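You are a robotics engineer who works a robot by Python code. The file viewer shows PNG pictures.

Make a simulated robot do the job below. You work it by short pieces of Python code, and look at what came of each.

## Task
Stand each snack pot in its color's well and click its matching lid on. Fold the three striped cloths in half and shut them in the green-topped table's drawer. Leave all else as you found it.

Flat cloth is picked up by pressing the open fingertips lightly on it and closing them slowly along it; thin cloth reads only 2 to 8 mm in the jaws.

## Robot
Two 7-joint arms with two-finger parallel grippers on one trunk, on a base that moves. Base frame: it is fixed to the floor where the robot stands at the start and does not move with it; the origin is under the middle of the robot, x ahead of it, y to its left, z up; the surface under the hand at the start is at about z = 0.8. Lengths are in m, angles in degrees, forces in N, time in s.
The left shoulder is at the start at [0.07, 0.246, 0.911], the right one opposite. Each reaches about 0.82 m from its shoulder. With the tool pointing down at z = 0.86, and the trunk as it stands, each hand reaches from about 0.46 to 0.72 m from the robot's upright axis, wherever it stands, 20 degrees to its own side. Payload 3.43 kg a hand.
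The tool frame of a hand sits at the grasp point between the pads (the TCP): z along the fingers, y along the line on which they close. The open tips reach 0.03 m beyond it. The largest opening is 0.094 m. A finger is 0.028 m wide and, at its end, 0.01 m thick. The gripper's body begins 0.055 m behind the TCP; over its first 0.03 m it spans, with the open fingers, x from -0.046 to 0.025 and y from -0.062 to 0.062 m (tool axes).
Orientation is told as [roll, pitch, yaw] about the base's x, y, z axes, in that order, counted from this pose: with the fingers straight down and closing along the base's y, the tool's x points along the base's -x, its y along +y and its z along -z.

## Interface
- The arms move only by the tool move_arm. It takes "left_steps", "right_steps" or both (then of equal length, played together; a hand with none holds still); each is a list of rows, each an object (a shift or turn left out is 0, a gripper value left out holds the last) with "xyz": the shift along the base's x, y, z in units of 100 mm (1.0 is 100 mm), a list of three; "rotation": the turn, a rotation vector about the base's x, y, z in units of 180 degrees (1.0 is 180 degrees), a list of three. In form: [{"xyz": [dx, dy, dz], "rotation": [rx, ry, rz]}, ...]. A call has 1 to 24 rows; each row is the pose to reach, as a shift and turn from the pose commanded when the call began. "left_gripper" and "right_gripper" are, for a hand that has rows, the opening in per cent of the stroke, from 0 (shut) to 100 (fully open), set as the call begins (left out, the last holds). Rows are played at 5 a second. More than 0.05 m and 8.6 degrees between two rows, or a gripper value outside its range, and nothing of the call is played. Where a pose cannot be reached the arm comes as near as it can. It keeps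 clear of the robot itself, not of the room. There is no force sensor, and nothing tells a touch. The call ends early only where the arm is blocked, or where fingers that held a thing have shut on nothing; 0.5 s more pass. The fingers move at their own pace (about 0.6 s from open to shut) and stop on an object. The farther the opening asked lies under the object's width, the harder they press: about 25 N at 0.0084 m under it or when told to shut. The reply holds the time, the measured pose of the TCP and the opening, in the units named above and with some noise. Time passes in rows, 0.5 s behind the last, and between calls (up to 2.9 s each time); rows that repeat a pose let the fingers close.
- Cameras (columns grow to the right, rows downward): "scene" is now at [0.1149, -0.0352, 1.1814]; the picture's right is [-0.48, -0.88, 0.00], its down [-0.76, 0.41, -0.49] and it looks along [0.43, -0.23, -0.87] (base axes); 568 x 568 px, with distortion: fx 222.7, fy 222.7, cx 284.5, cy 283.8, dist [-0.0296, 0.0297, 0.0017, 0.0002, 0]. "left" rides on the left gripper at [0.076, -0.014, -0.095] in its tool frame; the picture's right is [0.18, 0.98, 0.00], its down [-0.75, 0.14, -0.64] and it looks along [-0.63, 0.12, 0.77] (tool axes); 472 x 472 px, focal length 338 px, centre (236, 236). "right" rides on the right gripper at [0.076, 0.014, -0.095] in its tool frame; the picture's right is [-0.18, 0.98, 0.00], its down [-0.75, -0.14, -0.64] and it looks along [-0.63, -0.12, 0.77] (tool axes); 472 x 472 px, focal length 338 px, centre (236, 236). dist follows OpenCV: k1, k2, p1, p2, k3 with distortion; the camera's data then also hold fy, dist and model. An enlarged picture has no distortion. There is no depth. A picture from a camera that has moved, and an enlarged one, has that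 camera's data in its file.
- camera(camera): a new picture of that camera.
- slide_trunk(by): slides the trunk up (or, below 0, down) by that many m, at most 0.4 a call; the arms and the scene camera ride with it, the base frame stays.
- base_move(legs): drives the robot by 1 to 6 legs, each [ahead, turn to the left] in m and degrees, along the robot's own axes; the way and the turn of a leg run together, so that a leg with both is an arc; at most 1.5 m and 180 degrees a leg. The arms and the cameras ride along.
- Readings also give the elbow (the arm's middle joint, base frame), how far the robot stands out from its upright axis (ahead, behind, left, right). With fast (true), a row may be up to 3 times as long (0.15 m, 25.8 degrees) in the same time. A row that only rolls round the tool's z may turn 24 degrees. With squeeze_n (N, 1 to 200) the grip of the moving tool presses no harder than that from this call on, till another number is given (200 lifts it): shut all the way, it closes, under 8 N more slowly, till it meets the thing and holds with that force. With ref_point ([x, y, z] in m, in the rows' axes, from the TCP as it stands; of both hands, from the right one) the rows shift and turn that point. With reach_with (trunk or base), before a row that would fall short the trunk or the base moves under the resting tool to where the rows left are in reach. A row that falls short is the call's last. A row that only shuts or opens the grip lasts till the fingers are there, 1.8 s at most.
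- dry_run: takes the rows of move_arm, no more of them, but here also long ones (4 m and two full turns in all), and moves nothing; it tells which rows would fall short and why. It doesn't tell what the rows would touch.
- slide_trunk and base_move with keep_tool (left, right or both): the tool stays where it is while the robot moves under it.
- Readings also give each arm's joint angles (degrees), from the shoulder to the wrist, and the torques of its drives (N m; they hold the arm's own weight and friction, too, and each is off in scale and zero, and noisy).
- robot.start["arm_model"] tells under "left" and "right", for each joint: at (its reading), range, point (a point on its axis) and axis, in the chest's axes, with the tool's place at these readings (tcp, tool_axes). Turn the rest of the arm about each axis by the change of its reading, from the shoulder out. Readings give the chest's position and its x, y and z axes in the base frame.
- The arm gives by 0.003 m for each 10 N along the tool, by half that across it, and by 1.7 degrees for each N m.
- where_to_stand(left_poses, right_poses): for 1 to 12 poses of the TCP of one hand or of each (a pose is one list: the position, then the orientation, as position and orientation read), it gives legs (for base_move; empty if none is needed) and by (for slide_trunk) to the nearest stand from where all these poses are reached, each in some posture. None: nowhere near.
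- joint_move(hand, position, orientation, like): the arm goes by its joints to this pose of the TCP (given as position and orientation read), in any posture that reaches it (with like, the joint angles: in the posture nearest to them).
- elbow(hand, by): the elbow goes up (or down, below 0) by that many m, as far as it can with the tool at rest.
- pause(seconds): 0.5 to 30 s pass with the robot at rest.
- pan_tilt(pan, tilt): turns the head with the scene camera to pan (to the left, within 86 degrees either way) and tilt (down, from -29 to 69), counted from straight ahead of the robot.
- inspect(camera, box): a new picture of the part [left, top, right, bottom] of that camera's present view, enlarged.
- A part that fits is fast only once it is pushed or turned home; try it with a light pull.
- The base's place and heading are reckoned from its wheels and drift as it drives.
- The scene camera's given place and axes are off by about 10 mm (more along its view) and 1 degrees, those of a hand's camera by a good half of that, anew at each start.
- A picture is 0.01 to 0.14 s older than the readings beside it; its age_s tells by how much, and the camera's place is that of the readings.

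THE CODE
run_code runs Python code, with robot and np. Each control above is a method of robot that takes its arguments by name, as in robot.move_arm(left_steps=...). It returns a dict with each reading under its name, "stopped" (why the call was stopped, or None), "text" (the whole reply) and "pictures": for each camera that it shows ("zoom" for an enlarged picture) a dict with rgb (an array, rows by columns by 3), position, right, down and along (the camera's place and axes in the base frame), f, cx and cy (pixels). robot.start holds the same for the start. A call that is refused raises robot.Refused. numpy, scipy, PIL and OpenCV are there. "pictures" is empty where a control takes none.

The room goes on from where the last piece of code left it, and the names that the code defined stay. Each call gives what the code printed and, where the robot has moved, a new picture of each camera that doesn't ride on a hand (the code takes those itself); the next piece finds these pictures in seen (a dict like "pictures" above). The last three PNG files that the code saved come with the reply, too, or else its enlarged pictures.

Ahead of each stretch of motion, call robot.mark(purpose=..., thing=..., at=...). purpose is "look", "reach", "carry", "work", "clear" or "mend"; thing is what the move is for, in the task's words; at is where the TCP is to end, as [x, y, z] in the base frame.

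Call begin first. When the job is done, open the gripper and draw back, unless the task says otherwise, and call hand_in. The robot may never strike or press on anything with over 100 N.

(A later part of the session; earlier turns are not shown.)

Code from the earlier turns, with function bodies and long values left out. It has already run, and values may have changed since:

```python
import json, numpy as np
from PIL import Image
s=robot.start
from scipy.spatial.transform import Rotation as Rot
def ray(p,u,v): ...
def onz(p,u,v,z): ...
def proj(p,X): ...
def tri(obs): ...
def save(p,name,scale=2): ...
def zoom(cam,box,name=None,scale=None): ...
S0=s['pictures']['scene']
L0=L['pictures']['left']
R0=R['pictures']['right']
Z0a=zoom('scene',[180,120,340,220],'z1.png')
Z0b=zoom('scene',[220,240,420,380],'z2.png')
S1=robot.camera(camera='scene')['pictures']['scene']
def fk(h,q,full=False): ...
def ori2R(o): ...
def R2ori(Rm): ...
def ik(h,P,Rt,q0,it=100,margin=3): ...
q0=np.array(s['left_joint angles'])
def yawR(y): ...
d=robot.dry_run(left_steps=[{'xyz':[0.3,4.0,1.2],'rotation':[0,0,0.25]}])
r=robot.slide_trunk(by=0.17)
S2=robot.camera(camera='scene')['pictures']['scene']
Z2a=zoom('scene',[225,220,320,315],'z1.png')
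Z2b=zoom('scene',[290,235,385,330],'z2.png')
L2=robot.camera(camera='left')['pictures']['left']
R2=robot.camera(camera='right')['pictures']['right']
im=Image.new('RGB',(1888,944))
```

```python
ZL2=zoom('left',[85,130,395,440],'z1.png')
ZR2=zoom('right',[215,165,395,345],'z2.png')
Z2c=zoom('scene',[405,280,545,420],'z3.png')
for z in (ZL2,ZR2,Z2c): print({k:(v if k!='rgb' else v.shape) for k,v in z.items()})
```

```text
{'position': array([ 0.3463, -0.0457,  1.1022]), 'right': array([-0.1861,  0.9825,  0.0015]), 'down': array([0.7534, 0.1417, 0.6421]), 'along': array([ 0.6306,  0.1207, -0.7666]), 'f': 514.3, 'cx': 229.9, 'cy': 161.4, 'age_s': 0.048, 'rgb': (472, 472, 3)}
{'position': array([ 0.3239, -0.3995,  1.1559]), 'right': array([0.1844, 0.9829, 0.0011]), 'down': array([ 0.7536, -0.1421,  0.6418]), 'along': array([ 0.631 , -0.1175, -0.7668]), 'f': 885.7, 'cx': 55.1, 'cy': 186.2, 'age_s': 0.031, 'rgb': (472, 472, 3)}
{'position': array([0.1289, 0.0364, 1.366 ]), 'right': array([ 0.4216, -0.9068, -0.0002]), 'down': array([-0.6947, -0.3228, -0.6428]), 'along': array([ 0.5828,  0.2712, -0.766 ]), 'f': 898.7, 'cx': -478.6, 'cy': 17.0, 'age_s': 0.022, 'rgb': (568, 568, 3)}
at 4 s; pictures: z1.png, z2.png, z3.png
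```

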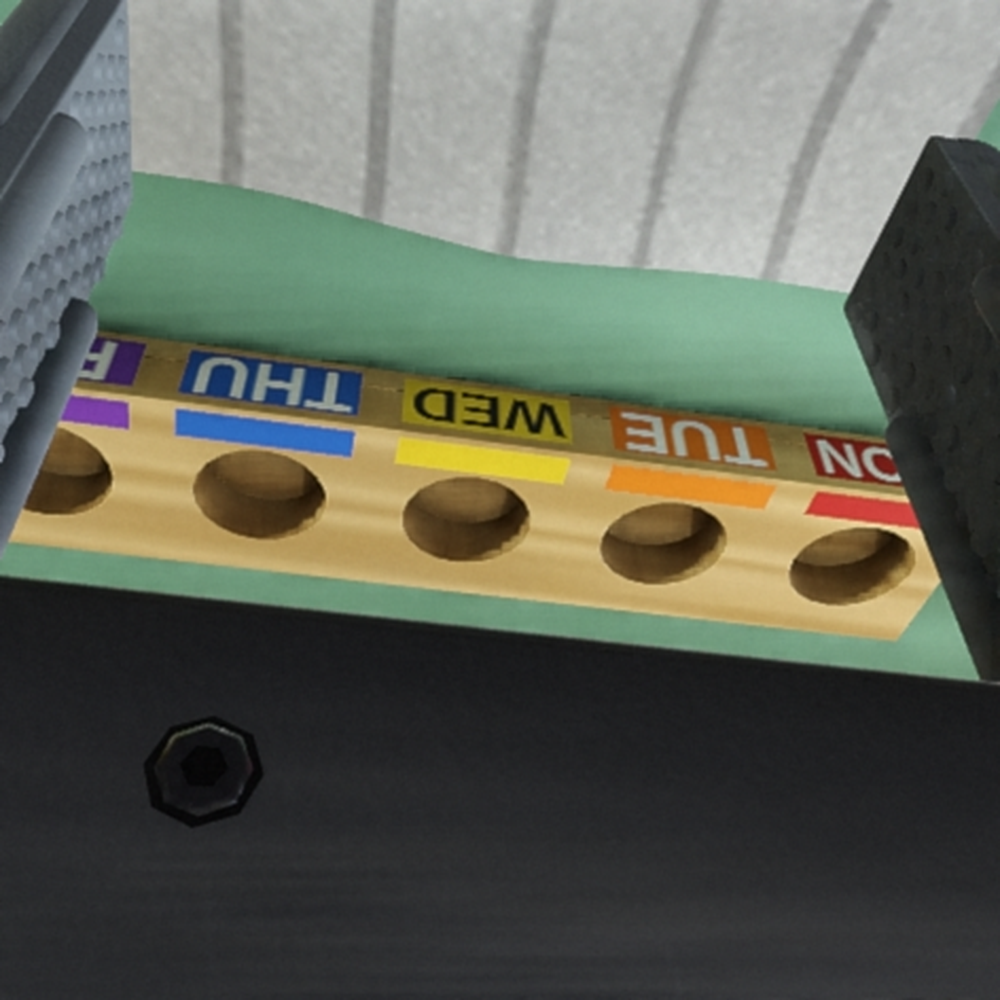

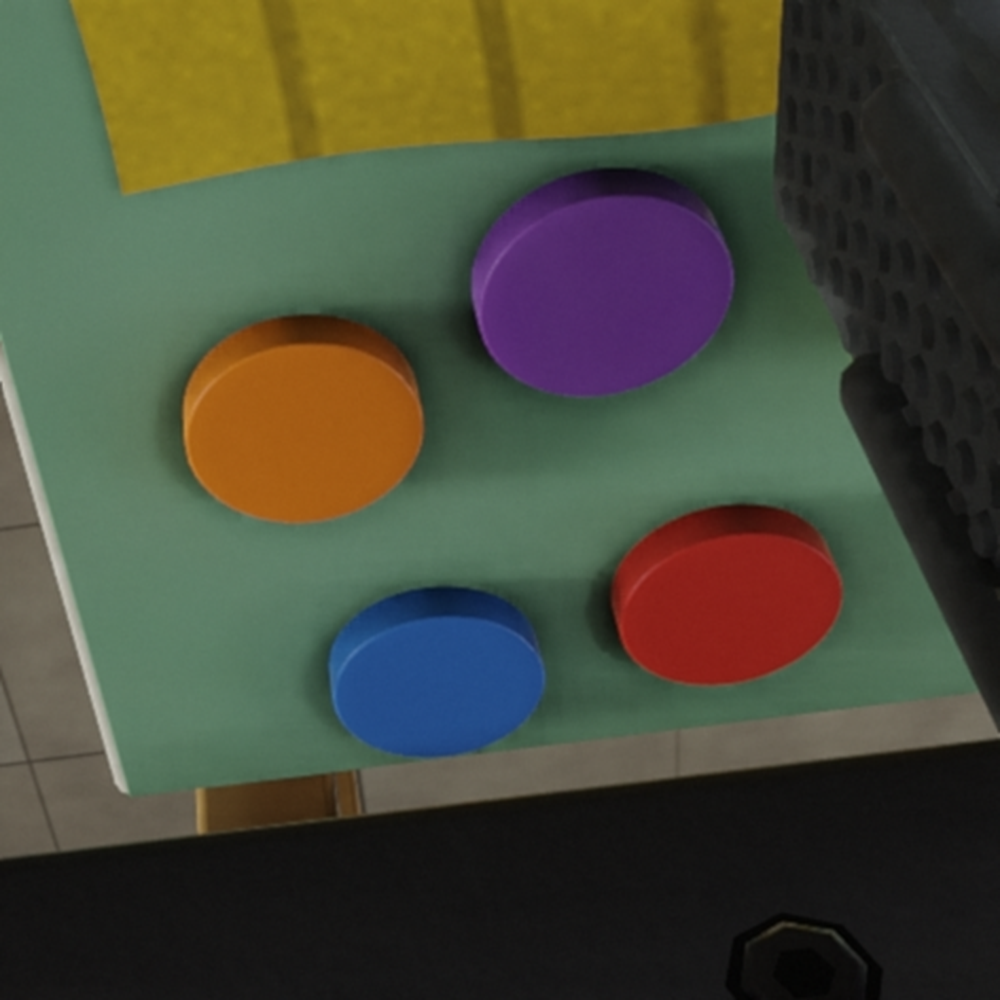

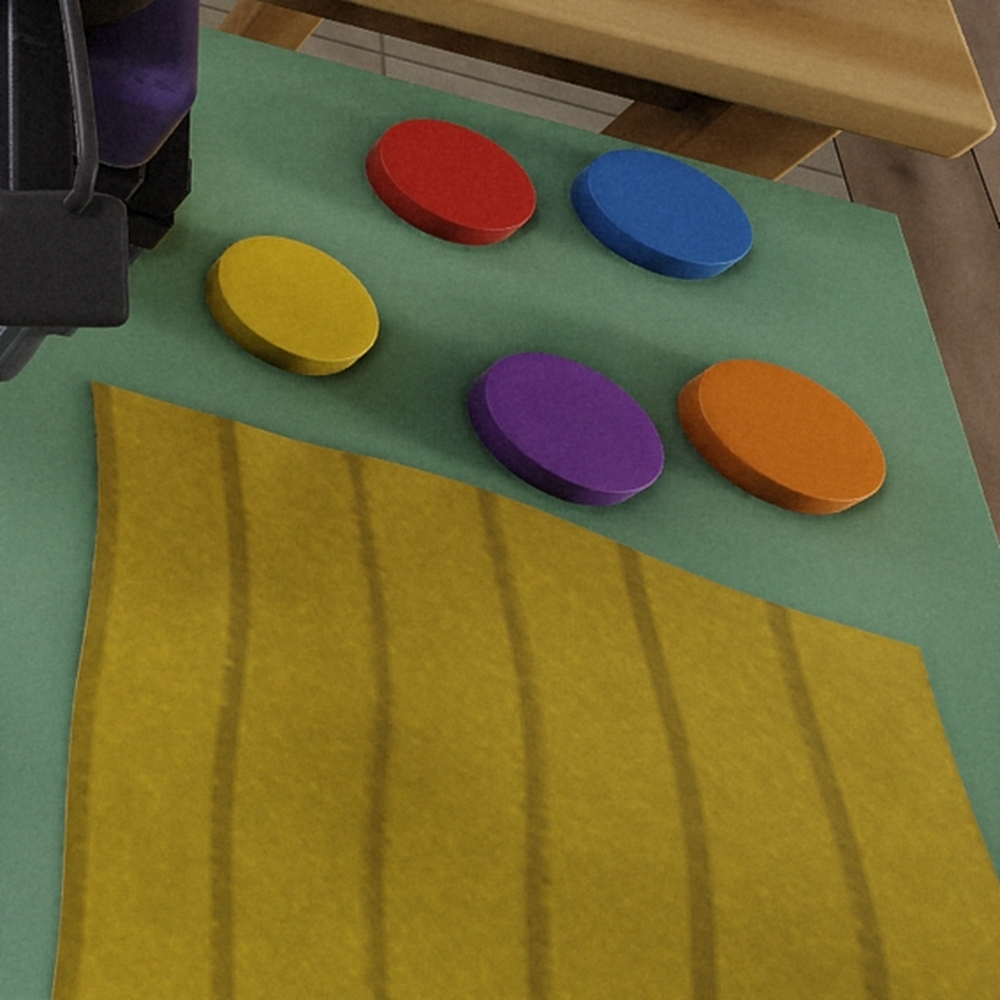

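```python
from scipy.optimize import least_squares
def toolpose(r,h): return np.array(r[h+'_position']), ori2R(r[h+'_orientation'])
P,Rt=toolpose(s,'left')
for sy in(-1,1):
    for sx in (1,-1):
        print('L',sy,sx,proj(L0,P+Rt@[sx*0.014,sy*0.047,0.03])*2)
P,Rt=toolpose(s,'right')
for sy in(-1,1):
    for sx in (1,-1):
        print('R',sy,sx,proj(R0,P+Rt@[sx*0.014,sy*0.047,0.03])*2)
OBS=[] # (cam, pic, name, u, v, sigma_px)
def add(cam,p,sc,d,sig=1.5):
    k=p['rgb'].shape[1]/sc
    for n,(u,v) in d.items(): OBS.append((cam,p,n,u*k,v*k,sig*k))
add('scene',S0,1136,dict(tabFR=(833,470),wFL=(293,718),wBL=(251,515),pFR=(237,757),pBR=(215,533)),2)
add('scene',Z0a,1000,dict(yBL=(438,746),yBR=(968,531),wBR=(352,777),tabBR=(783,298),rackBR=(306,474),lidB=(671,364),lidR=(544,429),lidY=(514,580),lidP=(721,533),lidO=(825,451),wellP=(263,550),sPfl=(218,609),sPfr=(351,562),sPnr=(363,577),sPnl=(227,625)),2.5)
add('scene',Z0b,1000,dict(yFL=(413,367),yFR=(897,111),wFR=(315,416),wBR=(80,23)),2.5)
add('scene',S1,1136,dict(wFL=(555,680),wFR=(843,801),wBL=(639,520),pFR=(506,667),pBR=(606,515),pBL=(445,463),yFL=(906,830),yBL=(897,593)),2)
add('scene',S2,1136,dict(wFL=(562,741),wFR=(775,840),pFR=(522,729),pFL=(369,651),yFL=(820,860),tabFL=(339,662)),2)
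add('scene',Z2a,1000,dict(pBL=(85,532),pBR=(804,800),wBL=(928,821),tabBL=(280,155),rackBL=(923,397),sRfl=(876,534),sRnl=(861,562)),3)
add('scene',Z2b,1000,dict(pBR=(120,641),wBL=(244,664),rackBL=(238,240),sRfl=(188,378),sRfr=(367,429),sRnr=(356,458),sRnl=(176,404),sOfl=(414,446),sOfr=(603,500),sOnr=(596,530),sOnl=(404,472),wellR=(305,350),wellO=(531,417)),3)
add('scene',Z2c,1000,dict(yBL=(91,381),yBR=(920,648),tabBR=(897,213),lidR=(457,175),lidB=(667,207),lidY=(298,299),lidP=(573,421),lidO=(787,430)),3)
add('left',ZL2,1000,dict(rackBL=(898,639),sRfr=(805,514),sRnr=(815,492),sOnl=(775,487),sOfl=(765,508),sOfr=(606,487),sOnr=(613,465),wellR=(853,566),wellO=(663,543),sPnl=(128,402),sPfl=(130,428)),2)
add('right',ZR2,1000,dict(yBR=(123,194),tabBR=(131,795),lidP=(604,295),lidO=(304,432),lidB=(438,685),lidR=(730,608)),2.5)
add('right',R0,944,dict(yBR=(479,613)),2)
CAL={c:np.zeros(6) for c in('scene','left','right')}
def corr(p,cam,c=None):
    c=CAL[cam] if c is None else c
    B=np.array([p['right'],p['down'],p['along']],float).T
    U,_,Vt=np.linalg.svd(B); B=U@Vt
    B2=B@Rot.from_rotvec(c[3:]).as_matrix()
    q=dict(p); q['position']=np.array(p['position'])+B@c[:3]; q['right'],q['down'],q['along']=B2.T
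    return q
FIX=[] # (cam,pic,X,u,v,sig)
ONTAB=lambda n: n[:3]=='tab' or (n[0] in 'wyp' and n[1] in 'FB' and len(n)==3)
def bundle(verbose=True,tabprior=(0.8,0.004)):
    names=sorted({o[2] for o in OBS})
    X0=[]
    for n in names:
        ob=[(corr(o[1],o[0]),o[3],o[4]) for o in OBS if o[2]==n]
        X0.append(tri(ob)[0] if len({tuple(np.round(o[0]['position'],2)) for o in ob})>1 else onz(*ob[0],0.81))
    x0=np.r_[CAL['scene'],CAL['left'],CAL['right'],0.8,0.83,0.812,np.ravel(X0)]
    def res(x,det=False):
        c=dict(scene=x[:6],left=x[6:12],right=x[12:18]); X=x[21:].reshape(-1,3); out=[]; cache={}
        for cam,p,n,u,v,sg in OBS:
            if id(p) not in cache: cache[id(p)]=corr(p,cam,c[cam])
            e=(proj(cache[id(p)],X[names.index(n)])[0]-[u,v])/sg; out+=list(e)
            if det and np.abs(e).max()>2: print('  res',cam,n,e.round(1))
        for cam,p,Xf,u,v,sg in FIX:
            if id(p) not in cache: cache[id(p)]=corr(p,cam,c[cam])
            e=(proj(cache[id(p)],Xf)[0]-[u,v])/sg; out+=list(e)
            if det: print('  fix',cam,e.round(1))
        out+=list(c['scene']/np.r_[0.007,0.007,0.012,[0.012]*3])
        for h in('left','right'): out+=list(c[h]/np.r_[0.004,0.004,0.006,[0.007]*3])
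        out.append((x[18]-tabprior[0])/tabprior[1])
        for i,n in enumerate(names):
            if ONTAB(n): out.append((X[i,2]-x[18]-(0 if n[:3]=='tab' else 0.0015))/0.0007)
            elif n[:4] in('well','rack') or n[0]=='s': out.append((X[i,2]-x[19])/0.0005)
            elif n[:3]=='lid': out.append((X[i,2]-x[20])/0.0005)
        return np.array(out)
    o=least_squares(res,x0,loss='soft_l1',x_scale=0.01)
    x=o.x; CAL.update(scene=x[:6],left=x[6:12],right=x[12:18]); res(x,verbose)
    PT={n:x[21:].reshape(-1,3)[i] for i,n in enumerate(names)}
    cov=np.linalg.inv(o.jac.T@o.jac); sd=np.sqrt(np.diag(cov))
    if verbose:
        for i,c in enumerate(CAL): print(c,CAL[c][:3]*1000,np.degrees(CAL[c][3:]),'sd',(sd[6*i:6*i+3]*1000).round(1))
        print('ztab,zrack,zlid',x[18:21],sd[18:21],'cost',o.cost)
    return PT,x[18:21]
PT,ZZ=bundle()
for n,v in PT.items(): print(n,v)
```

```text
L -1 1 [[243.9271 278.1866]]
L -1 -1 [[247.6196 396.7569]]
L 1 1 [[699.7528 356.2956]]
L 1 -1 [[652.885  458.0639]]
R -1 1 [[240.7326 355.0965]]
R -1 -1 [[288.1694 457.3838]]
R 1 1 [[698.5022 276.8328]]
R 1 -1 [[694.9983 396.1548]]
scene [ 0.253  -3.587  -9.6034] [ 0.4566 -0.4268  1.0915] sd [1.7 2.7 2.7]
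left [0.7018 1.0508 5.2882] [-0.0823  0.0185  0.0238] sd [3.  2.8 4.4]
right [-0.7426 -0.6257 -5.4507] [ 0.2218  0.4529 -0.041 ] sd [3.1 2.9 4.3]
ztab,zrack,zlid [0.7984 0.8356 0.8103] [0.0034 0.0052 0.0037] cost 12.707328385483352
lidB [ 0.7257 -0.3798  0.8103]
lidO [ 0.6261 -0.4058  0.8103]
lidP [ 0.5972 -0.3325  0.8104]
lidR [ 0.7091 -0.3008  0.8103]
lidY [ 0.6149 -0.2386  0.8104]
pBL [0.5525 0.4438 0.7999]
pBR [0.5438 0.1751 0.7999]
pFL [0.3023 0.4525 0.7999]
pFR [0.2927 0.1879 0.7999]
rackBL [0.6925 0.1924 0.8356]
rackBR [ 0.693  -0.179   0.8356]
sOfl [0.6259 0.1108 0.8356]
sOfr [0.6263 0.0516 0.8356]
sOnl [0.6145 0.1105 0.8356]
sOnr [0.6144 0.0509 0.8356]
sPfl [ 0.6267 -0.114   0.8356]
sPfr [ 0.6267 -0.1722  0.8356]
sPnl [ 0.6148 -0.1142  0.8356]
sPnr [ 0.6152 -0.1726  0.8356]
sRfl [0.6257 0.185  0.8356]
sRfr [0.6266 0.1264 0.8356]
sRnl [0.6129 0.1848 0.8356]
sRnr [0.6143 0.1256 0.8356]
tabBL [0.7638 0.4884 0.7984]
tabBR [ 0.772  -0.4748  0.7983]
tabFL [0.2703 0.482  0.7984]
tabFR [ 0.2777 -0.4708  0.7984]
wBL [0.5511 0.137  0.7999]
wBR [ 0.5502 -0.1323  0.7999]
wFL [0.3    0.1377 0.8   ]
wFR [ 0.2974 -0.1267  0.7999]
wellO [0.6519 0.0805 0.8356]
wellP [ 0.6527 -0.1436  0.8356]
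wellR [0.6516 0.1554 0.8356]
yBL [ 0.5497 -0.1698  0.7999]
yBR [ 0.5554 -0.4386  0.8002]
yFL [ 0.2973 -0.1724  0.7999]
yFR [ 0.303  -0.4415  0.7999]
at 4 s; pictures: none, as the robot has not moved
```

```python
zs=[zoom('left',[80,115,200,235]),zoom('left',[320,150,440,270]),zoom('right',[65,165,185,285]),zoom('right',[320,125,440,245])]
im=Image.new('RGB',(1600,1600))
def bright(a,g=0.6): return (255*(a/255.)**g).astype(np.uint8)
for i,z in enumerate(zs): im.paste(Image.fromarray(bright(z['rgb'])).resize((800,800),Image.LANCZOS),(800*(i%2),800*(i//2)))
im.save('z1.png')
Z2d=zoom('scene',[335,250,435,350]); Image.fromarray(bright(Z2d['rgb'])).resize((1000,1000),Image.LANCZOS).save('z2.png')
rd2=r
```

```text
at 4 s; pictures: z1.png, z2.png
```

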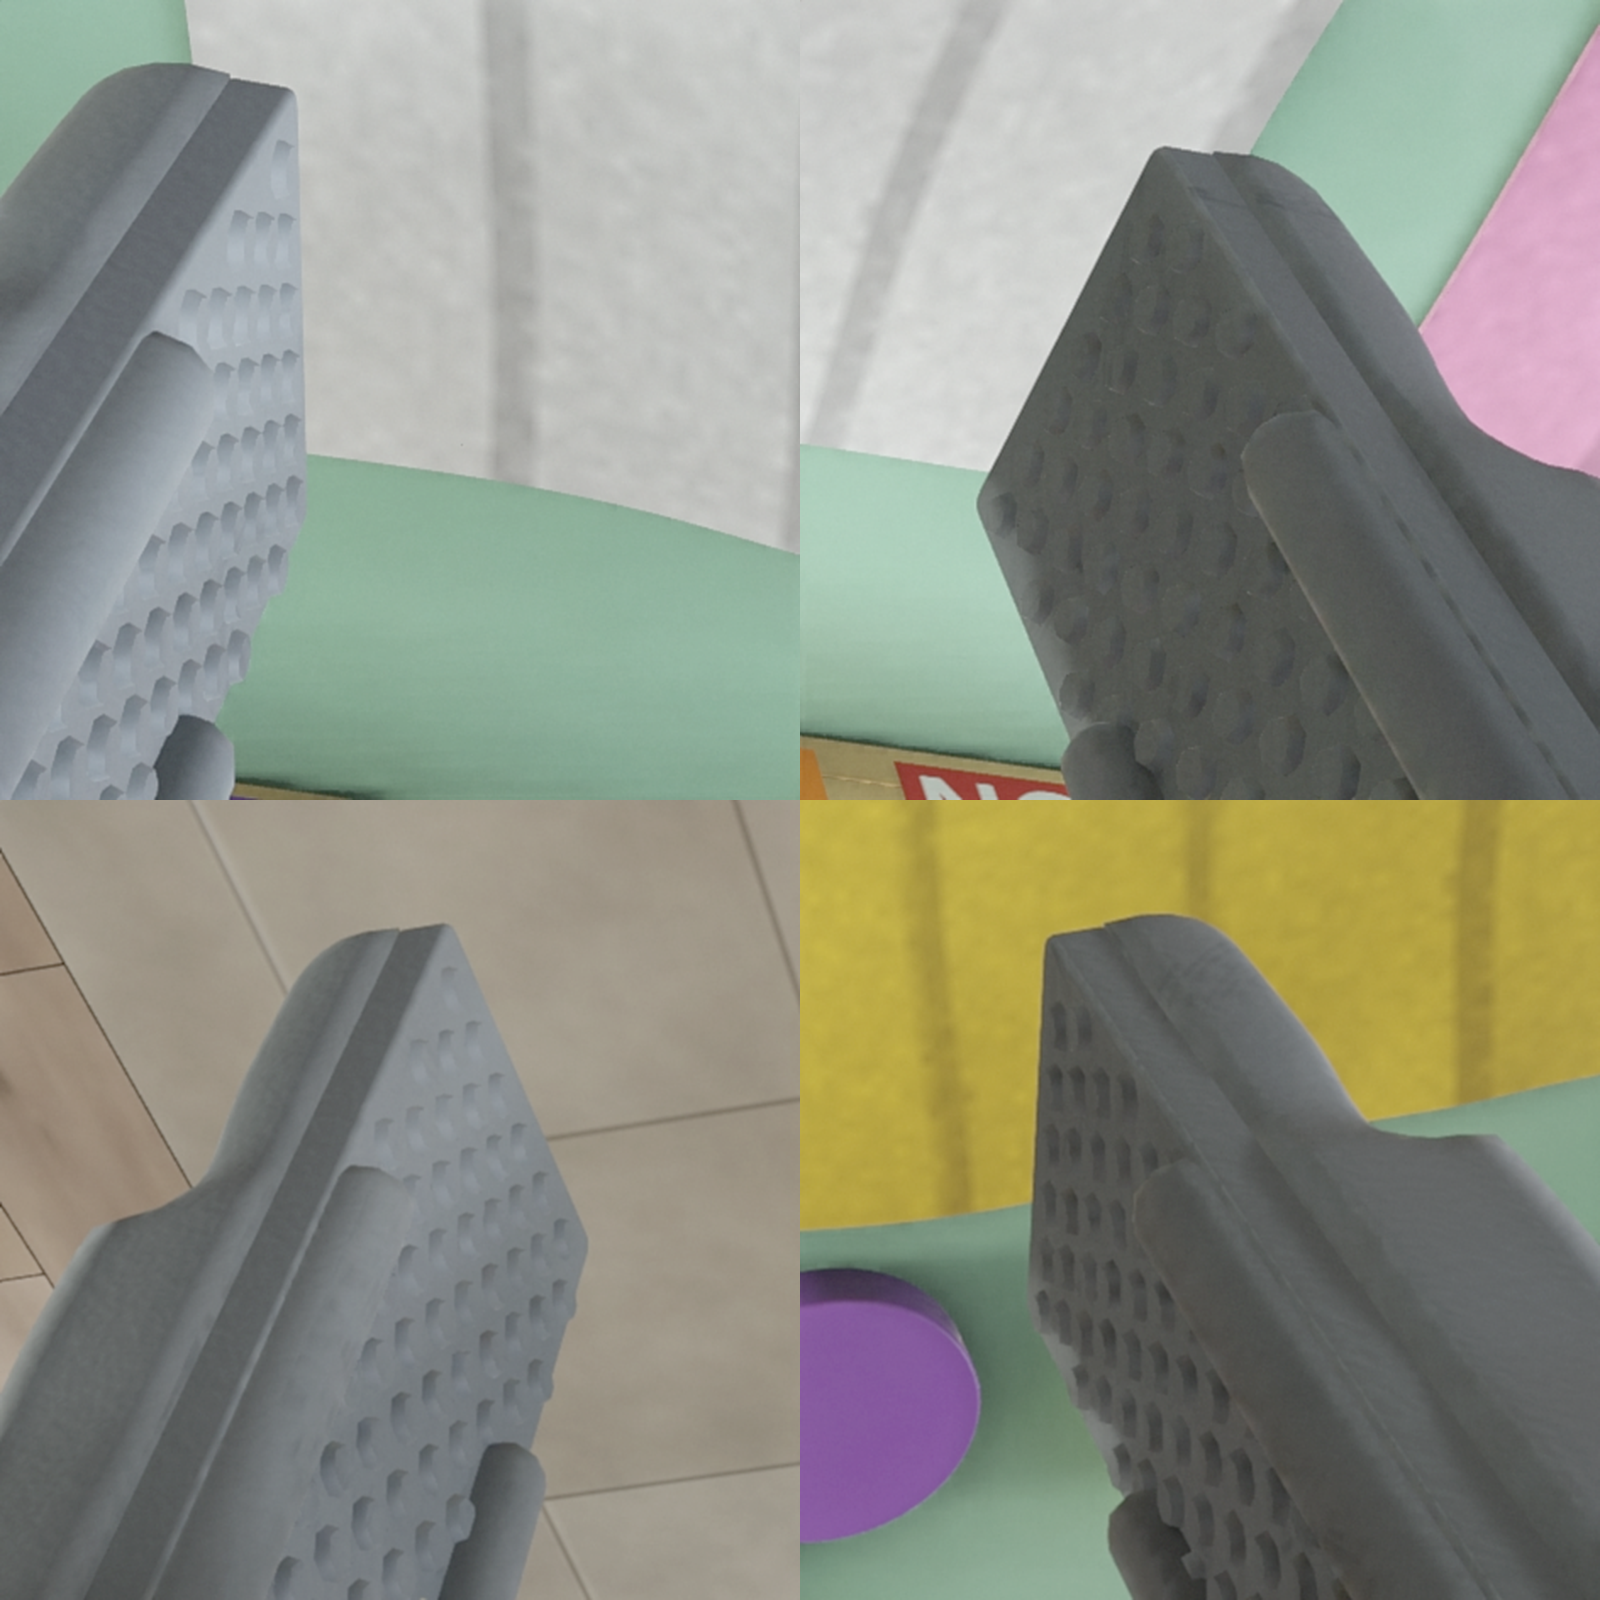

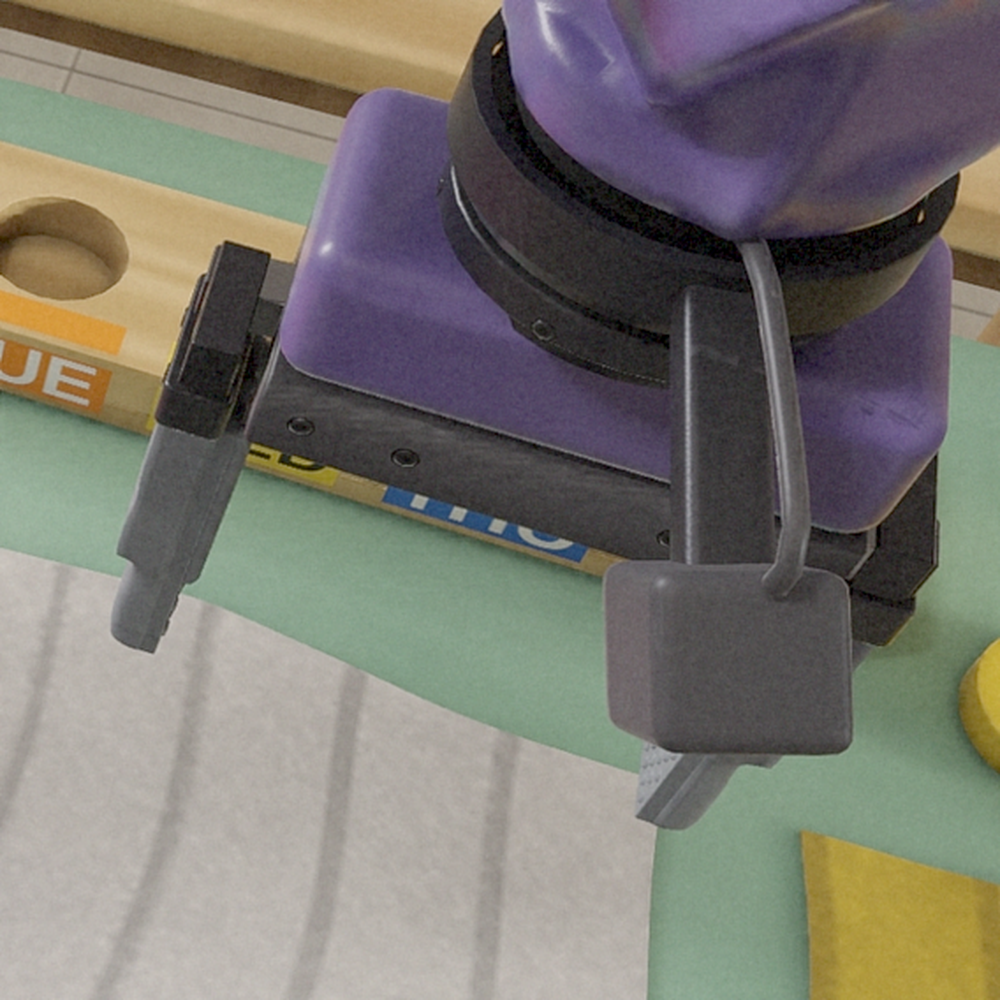

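```python
TIP=[]
def addtip(cam,p,sc,rd,h,sx,sy,u,v,sg=3):
    k=p['rgb'].shape[1]/sc; TIP.append((cam,p,toolpose(rd,h),sx,sy,u*k,v*k,sg*k))
for (z,h,sy,n_,f_) in [(zs[0],'left',-1,(296,89),(307,515)),(zs[1],'left',1,(358,146),(176,505)),(zs[2],'right',-1,(450,122),(590,447)),(zs[3],'right',1,(247,136),(228,505))]:
    addtip(h,z,800,rd2,h,1,sy,*n_,5); addtip(h,z,800,rd2,h,-1,sy,*f_,8)
addtip('scene',Z2d,1000,rd2,'left',1,1,154,653,5); addtip('scene',Z2d,1000,rd2,'left',1,-1,635,818,5)
GEO=np.array([0.8,0.833,0.812,0.0135,0.048,0.03])
def bundle(verbose=True,tabprior=(0.8,0.004)):
    global GEO
    names=sorted({o[2] for o in OBS}); idx={n:i for i,n in enumerate(names)}
    X0=[]
    for n in names:
        ob=[(corr(o[1],o[0]),o[3],o[4]) for o in OBS if o[2]==n]
        X0.append(tri(ob)[0] if len({tuple(np.round(o[0]['position'],2)) for o in ob})>1 else onz(*ob[0],0.81))
    x0=np.r_[CAL['scene'],CAL['left'],CAL['right'],GEO,np.ravel(X0)]
    groups={}
    for o in OBS: groups.setdefault(id(o[1]),[]).append(o)
    G=[(g[0][0],g[0][1],[idx[o[2]] for o in g],np.array([o[3:5] for o in g]),np.array([o[5] for o in g])) for g in groups.values()]
    def res(x,det=False):
        c=dict(scene=x[:6],left=x[6:12],right=x[12:18]); X=x[24:].reshape(-1,3); out=[]
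        for cam,p,ii,uv,sg in G:
            e=(proj(corr(p,cam,c[cam]),X[ii])-uv)/sg[:,None]; out+=list(e.ravel())
            if det:
                for i,ee in zip(ii,e):
                    if np.abs(ee).max()>2: print('  res',cam,names[i],ee.round(1))
        for cam,p,(P,Rt),sx,sy,u,v,sg in TIP:
            e=(proj(corr(p,cam,c[cam]),P+Rt@(x[21:24]*[sx,sy,1]))[0]-[u,v])/sg; out+=list(e)
            if det and np.abs(e).max()>1.5: print('  tip',cam,e.round(1))
        out+=list(c['scene']/np.r_[0.007,0.007,0.012,[0.012]*3])
        for h in('left','right'): out+=list(c[h]/np.r_[0.004,0.004,0.007,[0.007]*3])
        out.append((x[18]-tabprior[0])/tabprior[1]); out+=list((x[21:24]-[0.0135,0.048,0.03])/[0.001,0.002,0.0007])
        for i,n in enumerate(names):
            if ONTAB(n): out.append((X[i,2]-x[18]-(0 if n[:3]=='tab' else 0.0015))/0.0007)
            elif n[:4] in('well','rack') or n[0]=='s': out.append((X[i,2]-x[19])/0.0005)
            elif n[:3]=='lid': out.append((X[i,2]-x[20])/0.0005)
        return np.array(out)
    o=least_squares(res,x0,loss='soft_l1',x_scale=0.01)
    x=o.x; CAL.update(scene=x[:6],left=x[6:12],right=x[12:18]); res(x,verbose); GEO=x[18:24]
    PT={n:x[24:].reshape(-1,3)[i] for i,n in enumerate(names)}
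    cov=np.linalg.inv(o.jac.T@o.jac); sd=np.sqrt(np.diag(cov))
    if verbose:
        for i,c in enumerate(CAL): print(c,CAL[c][:3]*1000,np.degrees(CAL[c][3:]),'sd',(sd[6*i:6*i+3]*1000).round(1),np.degrees(sd[6*i+3:6*i+6]).round(2))
        print('geo',x[18:24],sd[18:24],'cost',o.cost)
    return PT
PT=bundle()
for n,v in PT.items():
    if n[0]!='s': print(n,v)
def fitcirc(p,pts,sc,z):
    k=p['rgb'].shape[1]/sc
    W=np.array([onz(p,u*k,v*k,z)[:2] for u,v in pts])
    A=np.c_[2*W,np.ones(len(W))]; sol=np.linalg.lstsq(A,(W**2).sum(1),rcond=None)[0]
    c=sol[:2]; rr=np.sqrt(sol[2]+c@c); return c,rr,np.std(np.linalg.norm(W-c,axis=1))
pz=corr(Z2a,'scene')
for z in (0.85,0.86,0.87):
    print('purple rim',z,fitcirc(pz,[(513,490),(600,432),(676,484),(590,543),(540,450),(655,450),(650,526),(535,527)],1000,z))
print('purple base',fitcirc(pz,[(543,620),(565,641),(600,649),(635,641),(658,618)],1000,GEO[0]))
print('red base',fitcirc(pz,[(381,517),(402,537),(436,544),(472,535),(494,510)],1000,GEO[0]))
print('well',fitcirc(corr(Z2b,'scene'),[(232,348),(300,299),(378,355),(312,403),(255,312),(355,317),(358,389),(252,385)],1000,GEO[1]))
print('lid',fitcirc(corr(ZR2,'right'),[(184,432),(305,343),(424,425),(300,523)],1000,GEO[2]))
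```

```text
scene [  1.038   -4.4421 -10.8068] [ 0.4259 -0.1569  1.3666] sd [1.2 1.5 1.2] [0.14 0.12 0.1 ]
left [-5.3975  0.8141  9.0607] [-0.2004  0.0654  0.0112] sd [0.7 0.8 1.6] [0.2  0.24 0.17]
right [-4.9985 -0.196  -6.5175] [0.3181 0.2415 0.1043] sd [0.8 0.8 1.8] [0.22 0.25 0.17]
geo [0.7988 0.8311 0.8102 0.0138 0.0482 0.03  ] [0.0021 0.0027 0.0021 0.0002 0.0005 0.0007] cost 15.094639521786137
lidB [ 0.7245 -0.386   0.8102]
lidO [ 0.6248 -0.4116  0.8102]
lidP [ 0.5962 -0.338   0.8103]
lidR [ 0.7083 -0.3068  0.8102]
lidY [ 0.6144 -0.2438  0.8103]
pBL [0.5558 0.4403 0.8003]
pBR [0.5454 0.1714 0.8002]
pFL [0.3054 0.4507 0.8003]
pFR [0.2939 0.1859 0.8002]
rackBL [0.6994 0.1893 0.8311]
rackBR [ 0.7001 -0.1862  0.8311]
tabBL [0.7676 0.4835 0.7988]
tabBR [ 0.7698 -0.4812  0.7987]
tabFL [0.2735 0.4804 0.7988]
tabFR [ 0.2746 -0.4748  0.7988]
wBL [0.5524 0.1331 0.8002]
wBR [ 0.5495 -0.1366  0.8003]
wFL [0.301  0.1357 0.8003]
wFR [ 0.2966 -0.1294  0.8002]
wellO [0.6581 0.0763 0.8311]
wellP [ 0.6595 -0.15    0.8311]
wellR [0.6579 0.152  0.8311]
yBL [ 0.5491 -0.1742  0.8002]
yBR [ 0.5537 -0.444   0.8005]
yFL [ 0.2962 -0.1751  0.8002]
yFR [ 0.3003 -0.4454  0.8003]
purple rim 0.85 (array([0.5996, 0.266 ]), np.float64(0.02526854429287852), np.float64(0.0004861051400245312))
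purple rim 0.86 (array([0.5906, 0.2616]), np.float64(0.02478918662837882), np.float64(0.0004768834681340572))
purple rim 0.87 (array([0.5816, 0.2572]), np.float64(0.024309828963889252), np.float64(0.0004676617962435695))
purple base (array([0.5966, 0.2639]), np.float64(0.020407573742841495), np.float64(7.284016520927565e-05))
red base (array([0.6176, 0.3358]), np.float64(0.020402633056076327), np.float64(0.00013689774930029602))
well (array([0.6583, 0.1518]), np.float64(0.02361676295278954), np.float64(0.00024031782614873415))
lid (array([ 0.6262, -0.4119]), np.float64(0.029531646877190183), np.float64(0.00011440757952756582))
at 4 s; pictures: none, as the robot has not moved
```

```python
c0,c1,c2=corr(S0,'scene'),corr(S1,'scene'),corr(S2,'scene')
print('base corner',tri([(c0,573/2,742/2),(c1,572/2,852/2),(c2,572/2,864/2)]))
for nm,c,pts in(('S0',c0,[(200,1010),(470,846),(620,755),(790,650)]),('S2',c2,[(330,800),(510,893),(700,1010),(860,1120)])):
    for u,v in pts: print(nm,'graze',[onz(c,u/2,v/2,z) for z in (0.78,0.7)])
Z2e=zoom('scene',[315,385,475,545],'z1.png')
cb=corr(Z0b,'scene'); k=0.568
print('chest corner', tri([(c1,313/2,842/2)]+[(corr(S0,'scene'),380/2,960/2)]))
print('leg foot R',onz(cb,570*k,632*k,0),'leg foot L',onz(c2,474/2,797/2,0))
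rims=dict(P=[(513,490),(600,432),(676,484),(590,543),(540,450),(655,450),(650,526),(535,527)],
 R=[(347,388),(428,333),(503,380),(420,435)],B=[(123,288),(205,235),(274,274),(195,328)],Y=[(308,190),(385,142),(453,183),(378,229)],O=[(516,225),(592,178),(661,220),(586,267)])
POT={}
for n,pts in rims.items():
    c,rr,e=fitcirc(pz,pts,1000,0.854); POT[n]=c; print(n,c,rr,e)
print('well floor',[ (z,fitcirc(corr(Z2b,'scene'),[(243,365),(265,346),(300,340),(335,349),(358,368),(364,383)],1000,z)) for z in (0.805,0.81,0.815)])
```

```text
base corner (array([0.0691, 0.0053, 1.6949]), array([0.0239, 0.0039, 0.0264]))
S0 graze [array([0.149 , 0.2371, 0.78  ]), array([0.156 , 0.2898, 0.7   ])]
S0 graze [array([0.1414, 0.0455, 0.78  ]), array([0.1468, 0.0612, 0.7   ])]
S0 graze [array([ 0.1392, -0.094 ,  0.78  ]), array([ 0.1443, -0.1053,  0.7   ])]
S0 graze [array([ 0.1371, -0.2874,  0.78  ]), array([ 0.1418, -0.3362,  0.7   ])]
S2 graze [array([0.1265, 0.3691, 0.78  ]), array([0.1265, 0.414 , 0.7   ])]
S2 graze [array([0.1355, 0.1203, 0.78  ]), array([0.1367, 0.1318, 0.7   ])]
S2 graze [array([ 0.1326, -0.0875,  0.78  ]), array([ 0.1334, -0.1038,  0.7   ])]
S2 graze [array([ 0.131 , -0.2174,  0.78  ]), array([ 0.1317, -0.2511,  0.7   ])]
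chest corner (array([ 0.1346, -0.1857,  1.5973]), array([0.0208, 0.0208]))
leg foot R [ 0.2977 -0.4322  0.    ] leg foot L [0.2998 0.4338 0.    ]
P [0.596  0.2642] 0.025076801227076354 0.0004824164712683598
R [0.618  0.3357] 0.02522586330326496 0.0005080596121732479
B [0.6338 0.4317] 0.025317062058151003 0.0006461793990972566
Y [0.7051 0.3984] 0.02551448674153985 0.0005242146151217332
O [0.715  0.3208] 0.025120320437778627 0.00045846659852809464
well floor [(0.805, (array([0.6679, 0.1533]), np.float64(0.02116600059727597), np.float64(5.5268254640176776e-05))), (0.81, (array([0.6632, 0.1523]), np.float64(0.02098102625365877), np.float64(5.4785253183328115e-05))), (0.815, (array([0.6584, 0.1513]), np.float64(0.020796051910051846), np.float64(5.430225172648736e-05)))]
at 4 s; pictures: z1.png
```

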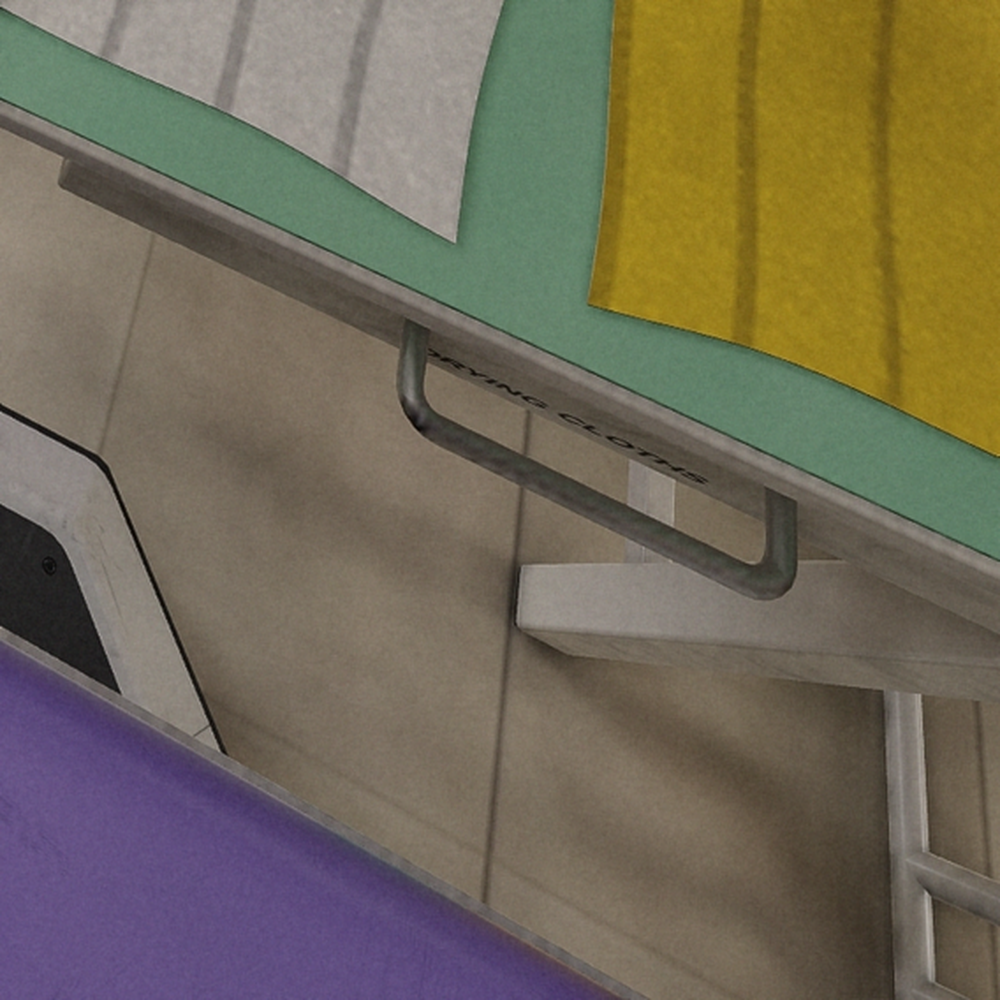

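```python
ce=corr(Z2e,'scene')
for n,a,b in(('bendL',(392,548),(418,415)),('bendR',(612,432),(778,585)),('drawerLL',(101,680),(59,188)),('footL',(357,503),(416,324)),('footR',(585,383),(780,493))):
    print(n,tri([(cb,a[0]*k,a[1]*k),(ce,b[0]*k,b[1]*k)]))
for n,a,b in(('lidTL',(438,71),(468,256)),('lidTR',(731,66),(693,281)),('tab',(601,21),(596,246))):
    print(n,tri([(c1,a[0]/2,a[1]/2),(c2,b[0]/2,b[1]/2)]))
def leanR(yaw,lean=0,head=0):
    # fingers lean towards heading 'head' by lean degrees
    ax=np.array([np.sin(np.radians(head)),-np.cos(np.radians(head)),0])
    return Rot.from_rotvec(ax*np.radians(lean)).as_matrix()@yawR(yaw)
print(leanR(0,20,0)[:,2])
C=np.array([0.083,0,1.081])
WELL={n:PT['wellR'][:2]+(PT['wellP'][:2]-PT['wellR'][:2])*i/4 for i,n in enumerate('ROYBP')}
q=q0.copy()
for nm,P,Rt in [('preP',[0.596,0.264,0.95],yawR(90))]+[(n,[*POT[n],0.865],yawR(90)) for n in 'PRBYO']+[('w'+n,[*WELL[n],0.88],yawR(90)) for n in 'ROYB']+[('wP',[*WELL['P'],0.88],leanR(55,18,-35)),('wPhi',[*WELL['P'],0.95],leanR(55,18,-35)),('wP',[*WELL['P'],0.88],leanR(90,18,0)),('wP',[*WELL['P'],0.88],leanR(70,18,-20))]:
    q,ok=ik('left',np.array(P)-C,Rt,q); print(nm,ok,q.round(0),(fk('left',q,True)[2][3]+C).round(2))
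q=np.array(s['right_joint angles'])
for yaw in(-90,90):
  q=np.array(s['right_joint angles'])
  for nm,P,Rt in [(n,[*PT['lid'+n][:2],0.83],yawR(yaw)) for n in 'POBRY']+[('w'+n,[*WELL[n],0.9],yawR(yaw)) for n in 'PBYO']+[('wR',[*WELL['R'],0.9],leanR(yaw+35,17,35))]:
    q,ok=ik('right',np.array(P)-C,Rt,q); print(yaw,nm,ok,q.round(0),(fk('right',q,True)[2][3]+C).round(2))
```

```text
bendL (array([ 0.2516, -0.1414,  0.7393]), array([0., 0.]))
bendR (array([ 0.2612, -0.2784,  0.6997]), array([0.0012, 0.0012]))
drawerLL (array([ 0.2876, -0.0033,  0.6592]), array([0.0009, 0.0009]))
footL (array([ 0.2867, -0.1444,  0.7124]), array([0.0007, 0.0007]))
footR (array([ 0.2885, -0.2782,  0.706 ]), array([0.0007, 0.0007]))
lidTL (array([0.753, 0.475, 1.188]), array([0.0005, 0.0005]))
lidTR (array([0.7592, 0.1513, 1.1885]), array([0.0003, 0.0003]))
tab (array([0.7505, 0.2782, 1.2164]), array([0.0004, 0.0004]))
[ 0.342   0.     -0.9397]
preP True [125.  52.  55. 100.  80.  97. -79.] [0.33 0.46 1.18]
P True [115.  52.  54. 101.  78.  86. -73.] [0.34 0.46 1.15]
R True [116.  56.  51.  93.  79.  87. -85.] [0.32 0.47 1.14]
B True [ 116.   59.   49.   80.   80.   89. -102.] [0.31 0.48 1.14]
Y True [ 106.   42.   53.   59.   88.   89. -107.] [0.38 0.42 1.13]
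O True [106.  36.  55.  61.  88.  89. -98.] [0.4  0.4  1.13]
wR True [110.  28.  59.  81.  86.  87. -70.] [0.41 0.36 1.16]
wO True [108.  17.  62.  74.  88.  88. -66.] [0.43 0.31 1.15]
wY True [105.   5.  64.  63.  89.  90. -64.] [0.44 0.24 1.14]
wB True [101. -11.  64.  45.  89.  94. -68.] [0.43 0.16 1.12]
wP True [101. -12.  68.  53.  84.  73. -81.] [0.43 0.16 1.12]
wPhi True [107. -12.  71.  52.  87.  80. -86.] [0.42 0.16 1.15]
wP True [101. -20.  64.  46.  79.  82. -49.] [0.41 0.12 1.12]
wP True [101. -15.  67.  51.  80.  76. -66.] [0.42 0.15 1.12]
-90 P True [125. -20. -33.  98.  68. -58.  60.] [ 0.39 -0.16  1.22]
-90 O True [119.  -9. -39.  84.  66. -63.  60.] [ 0.42 -0.22  1.2 ]
-90 B True [105.  -3. -38.  50.  64. -78.  83.] [ 0.44 -0.25  1.13]
-90 R True [111. -15. -36.  64.  65. -72.  84.] [ 0.43 -0.19  1.16]
-90 Y True [131. -20. -16.  95.  51. -52.  79.] [ 0.38 -0.16  1.24]
-90 wP True [135. -20.  -5.  80.  39. -66. 106.] [ 0.37 -0.15  1.25]
-90 wB True [133. -20.   6.  74.  30. -67. 121.] [ 0.37 -0.14  1.25]
-90 wY True [127. -20.  17.  63.  18. -73. 137.] [ 0.38 -0.14  1.22]
-90 wO True [114. -20.  36.  45.  -2. -86. 157.] [ 0.41 -0.13  1.17]
-90 wR True [114. -20.  47.  52. -27. -64. 128.] [ 0.4  -0.13  1.17]
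90 P True [ 134.   -1.  -15.   98.   30.  -45. -103.] [ 0.38 -0.25  1.26]
90 O True [ 128.    8.  -19.   84.   29.  -53. -105.] [ 0.4  -0.29  1.24]
90 B True [110.   8. -16.  50.  34. -73. -89.] [ 0.43 -0.29  1.15]
90 R True [117.  -2. -14.  64.  34. -65. -86.] [ 0.42 -0.24  1.19]
90 Y True [133. -11.  -9.  95.  34. -47. -92.] [ 0.38 -0.19  1.26]
90 wP True [135. -19.  -5.  80.  39. -65. -74.] [ 0.37 -0.15  1.25]
90 wB True [133. -20.   6.  74.  30. -67. -59.] [ 0.37 -0.14  1.25]
90 wY True [127. -20.  17.  63.  18. -73. -43.] [ 0.38 -0.14  1.22]
90 wO True [114. -20.  36.  45.  -2. -86. -23.] [ 0.41 -0.13  1.17]
90 wR True [114. -20.  47.  52. -27. -64. -52.] [ 0.4  -0.13  1.17]
at 4 s; pictures: none, as the robot has not moved
```

```python
print('lid hinge',tri([(c1,691/2,324/2),(c0,80/2,262/2)]))
from scipy.spatial.transform import Slerp
CMD={}; LAST={}
def sync(r,hands=('left','right')):
    LAST.update(r)
    for h in hands: CMD[h]=toolpose(r,h)
def pose(yaw,lean=0):
    # lean about the closing axis; +lean puts the camera on top (fingers point away from... towards the camera side)
    return yawR(yaw)@Rot.from_rotvec([0,np.radians(lean),0]).as_matrix()
def dense(start,wps,blend):
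    Ps=[np.array(start[0],float)]+[np.array(w[0],float) for w in wps]
    Rs=[start[1]]
    for w in wps: Rs.append(Rs[-1] if len(w)<2 or w[1] is None else w[1])
    n=len(Ps); sl=Slerp(np.arange(n),Rot.from_matrix(np.array(Rs)))
    lin=lambda t: np.array([np.interp(t,np.arange(n),np.array(Ps)[:,j]) for j in range(3)]).T
    T=[];PP=[]; cur=0.0
    for i in range(1,n):
        if i<n-1:
            a=np.linalg.norm(Ps[i]-Ps[i-1]); b=np.linalg.norm(Ps[i+1]-Ps[i])
            fa=min(0.5,blend/max(a,1e-6)); fb=min(0.5,blend/max(b,1e-6))
            t=np.linspace(cur,i-fa,30); T+=list(t); PP+=list(lin(t))
            u=np.linspace(0,1,30)[:,None]; A=lin(np.array([i-fa]))[0];B=lin(np.array([i+fb]))[0]
            PP+=list((1-u)**2*A+2*u*(1-u)*Ps[i]+u**2*B); T+=list(((1-u)**2*(i-fa)+2*u*(1-u)*i+u**2*(i+fb))[:,0]); cur=i+fb
        else:
            t=np.linspace(cur,i,40); T+=list(t); PP+=list(lin(t))
    return np.array(PP),np.clip(np.array(T),0,n-1),sl
def plan(h,wps,v=0.04,w=8.0,blend=0.04,n=None,ease=(1,1)):
    PP,T,sl=dense(CMD[h],wps,blend); RR=sl(T)
    ds=np.maximum(np.linalg.norm(np.diff(PP,axis=0),axis=1)/v,np.degrees((RR[1:]*RR[:-1].inv()).magnitude())/w)
    S=np.r_[0,np.cumsum(ds+1e-9)]
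    def prof(n):
        g=np.ones(n)
        if n>=3:
            if ease[0]: g[0]=0.55
            if ease[1]: g[-1]=0.35; g[-2]=min(g[-2],0.75)
        return g
    if n is None:
        n=1
        while prof(n).sum()<S[-1]-1e-6: n+=1
    g=prof(n); ss=np.cumsum(g)/g.sum()*S[-1]
    Pn=np.array([np.interp(ss,S,PP[:,j]) for j in range(3)]).T; Rn=sl(np.clip(np.interp(ss,S,T),0,T[-1])).as_matrix()
    return list(zip(Pn,Rn))
def rows(h,pl):
    P0,R0_=CMD[h]
    return [{'xyz':[float(x) for x in (P-P0)*10],'rotation':[float(x) for x in Rot.from_matrix(Rm@R0_.T).as_rotvec()/np.pi]} for P,Rm in pl]
def show(r,hands):
    for h in hands: print(h,'pos',r[h+'_position'],'ori',r[h+'_orientation'],'gap',r[h+'_finger_gap'],'err mm',((np.array(r[h+'_position'])-CMD[h][0])*1000).round(1),'q',r[h+'_joint angles'])
def play(pls,grip=None,dry=False,quiet=False,**kw):
    n=max(len(p) for p in pls.values()); pls={h:p+[p[-1]]*(n-len(p)) for h,p in pls.items()}
    if dry:
        idx=np.unique(np.linspace(0,n-1,min(n,24)).round().astype(int))
        d=robot.dry_run(**{h+'_steps':rows(h,[p[i] for i in idx]) for h,p in pls.items()}); print('dry',n,'rows:',d['text']); return d
    for i0 in range(0,n,24):
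        a={h+'_steps':rows(h,p[i0:i0+24]) for h,p in pls.items()}
        if grip and i0==0:
            for h,g in grip.items():
                if g is not None: a[h+'_gripper']=float(np.clip(g/0.094*100,0,100))
        r=robot.move_arm(**a,**kw); LAST.update(r)
        for h,p in pls.items(): CMD[h]=p[i0:i0+24][-1]
        if r['stopped']:
            print('STOPPED',r['stopped']); print(r['text']); show(r,pls); sync(r,list(pls)); raise RuntimeError('stopped')
    if not quiet: show(r,pls)
    return r
def go(h,wps,grip=None,v=0.04,w=8.0,blend=0.04,hold=0,dry=False,quiet=False,ease=(1,1),n=None,**kw):
    pl=plan(h,wps,v,w,blend,n=n,ease=ease); pl+= [pl[-1]]*hold
    return play({h:pl},{h:grip},dry,quiet,**kw)
def gripto(h,g,n=1,**kw): return play({h:[CMD[h]]*n},{h:g},**kw)
def cam(c): return robot.camera(camera=c)['pictures'][c]
print(pose(180,20).round(2))
robot.mark(purpose='reach',thing='snack pots',at=[0.513,-0.032,1.007])
r=robot.base_move(legs=[[0.09,0]]); print(r['text']); sync(r)
S3=cam('scene'); L3=cam('left'); R3=cam('right')
ZL3=zoom('left',[60,60,440,440],'z1.png'); Z3a=zoom('scene',[200,235,340,375],'z2.png')
```

```text
lid hinge (array([0.7801, 0.1478, 0.9605]), array([0.0009, 0.0009]))
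[[ 0.94 -0.    0.34]
 [-0.   -1.   -0.  ]
 [ 0.34  0.   -0.94]]
clock: 6.2
left_position: [0.5106, -0.0321, 1.0078]
left_orientation: [0.1, 0.0, 0.0]
left_finger_gap: 0.094
left_joint angles: [123.1, 13.2, 75.1, 95.6, 91.7, 98.0, -134.2]
left_joint torques: [14.41, 3.11, 7.34, -4.62, 0.02, 0.28, -0.07]
left_elbow: [0.403, 0.284, 1.232]
right_position: [0.4869, -0.4138, 1.0619]
right_orientation: [0.1, 0.1, -0.1]
right_finger_gap: 0.094
right_joint angles: [162.9, -16.7, -41.6, 110.2, 48.9, -82.3, -24.5]
right_joint torques: [8.78, -3.14, -5.01, -8.03, -0.01, -0.12, 0.25]
right_elbow: [0.261, -0.182, 1.345]
trunk travel left (down, up): [-0.661, 0.179]
robot x, y, heading: [0.0844, 0.0027, 0.1]
stands out: [0.48, 0.27, 0.35, 0.48]
chest position: [0.0879, -0.0001, 1.0807]
chest axes: [[1.0, -0.0007, -0.0007], [0.0007, 1.0, 0.0001], [0.0007, -0.0001, 1.0]]
head pan, tilt: [24.9, 50.0]
at 6 s; pictures: scene, z1.png, z2.png
```

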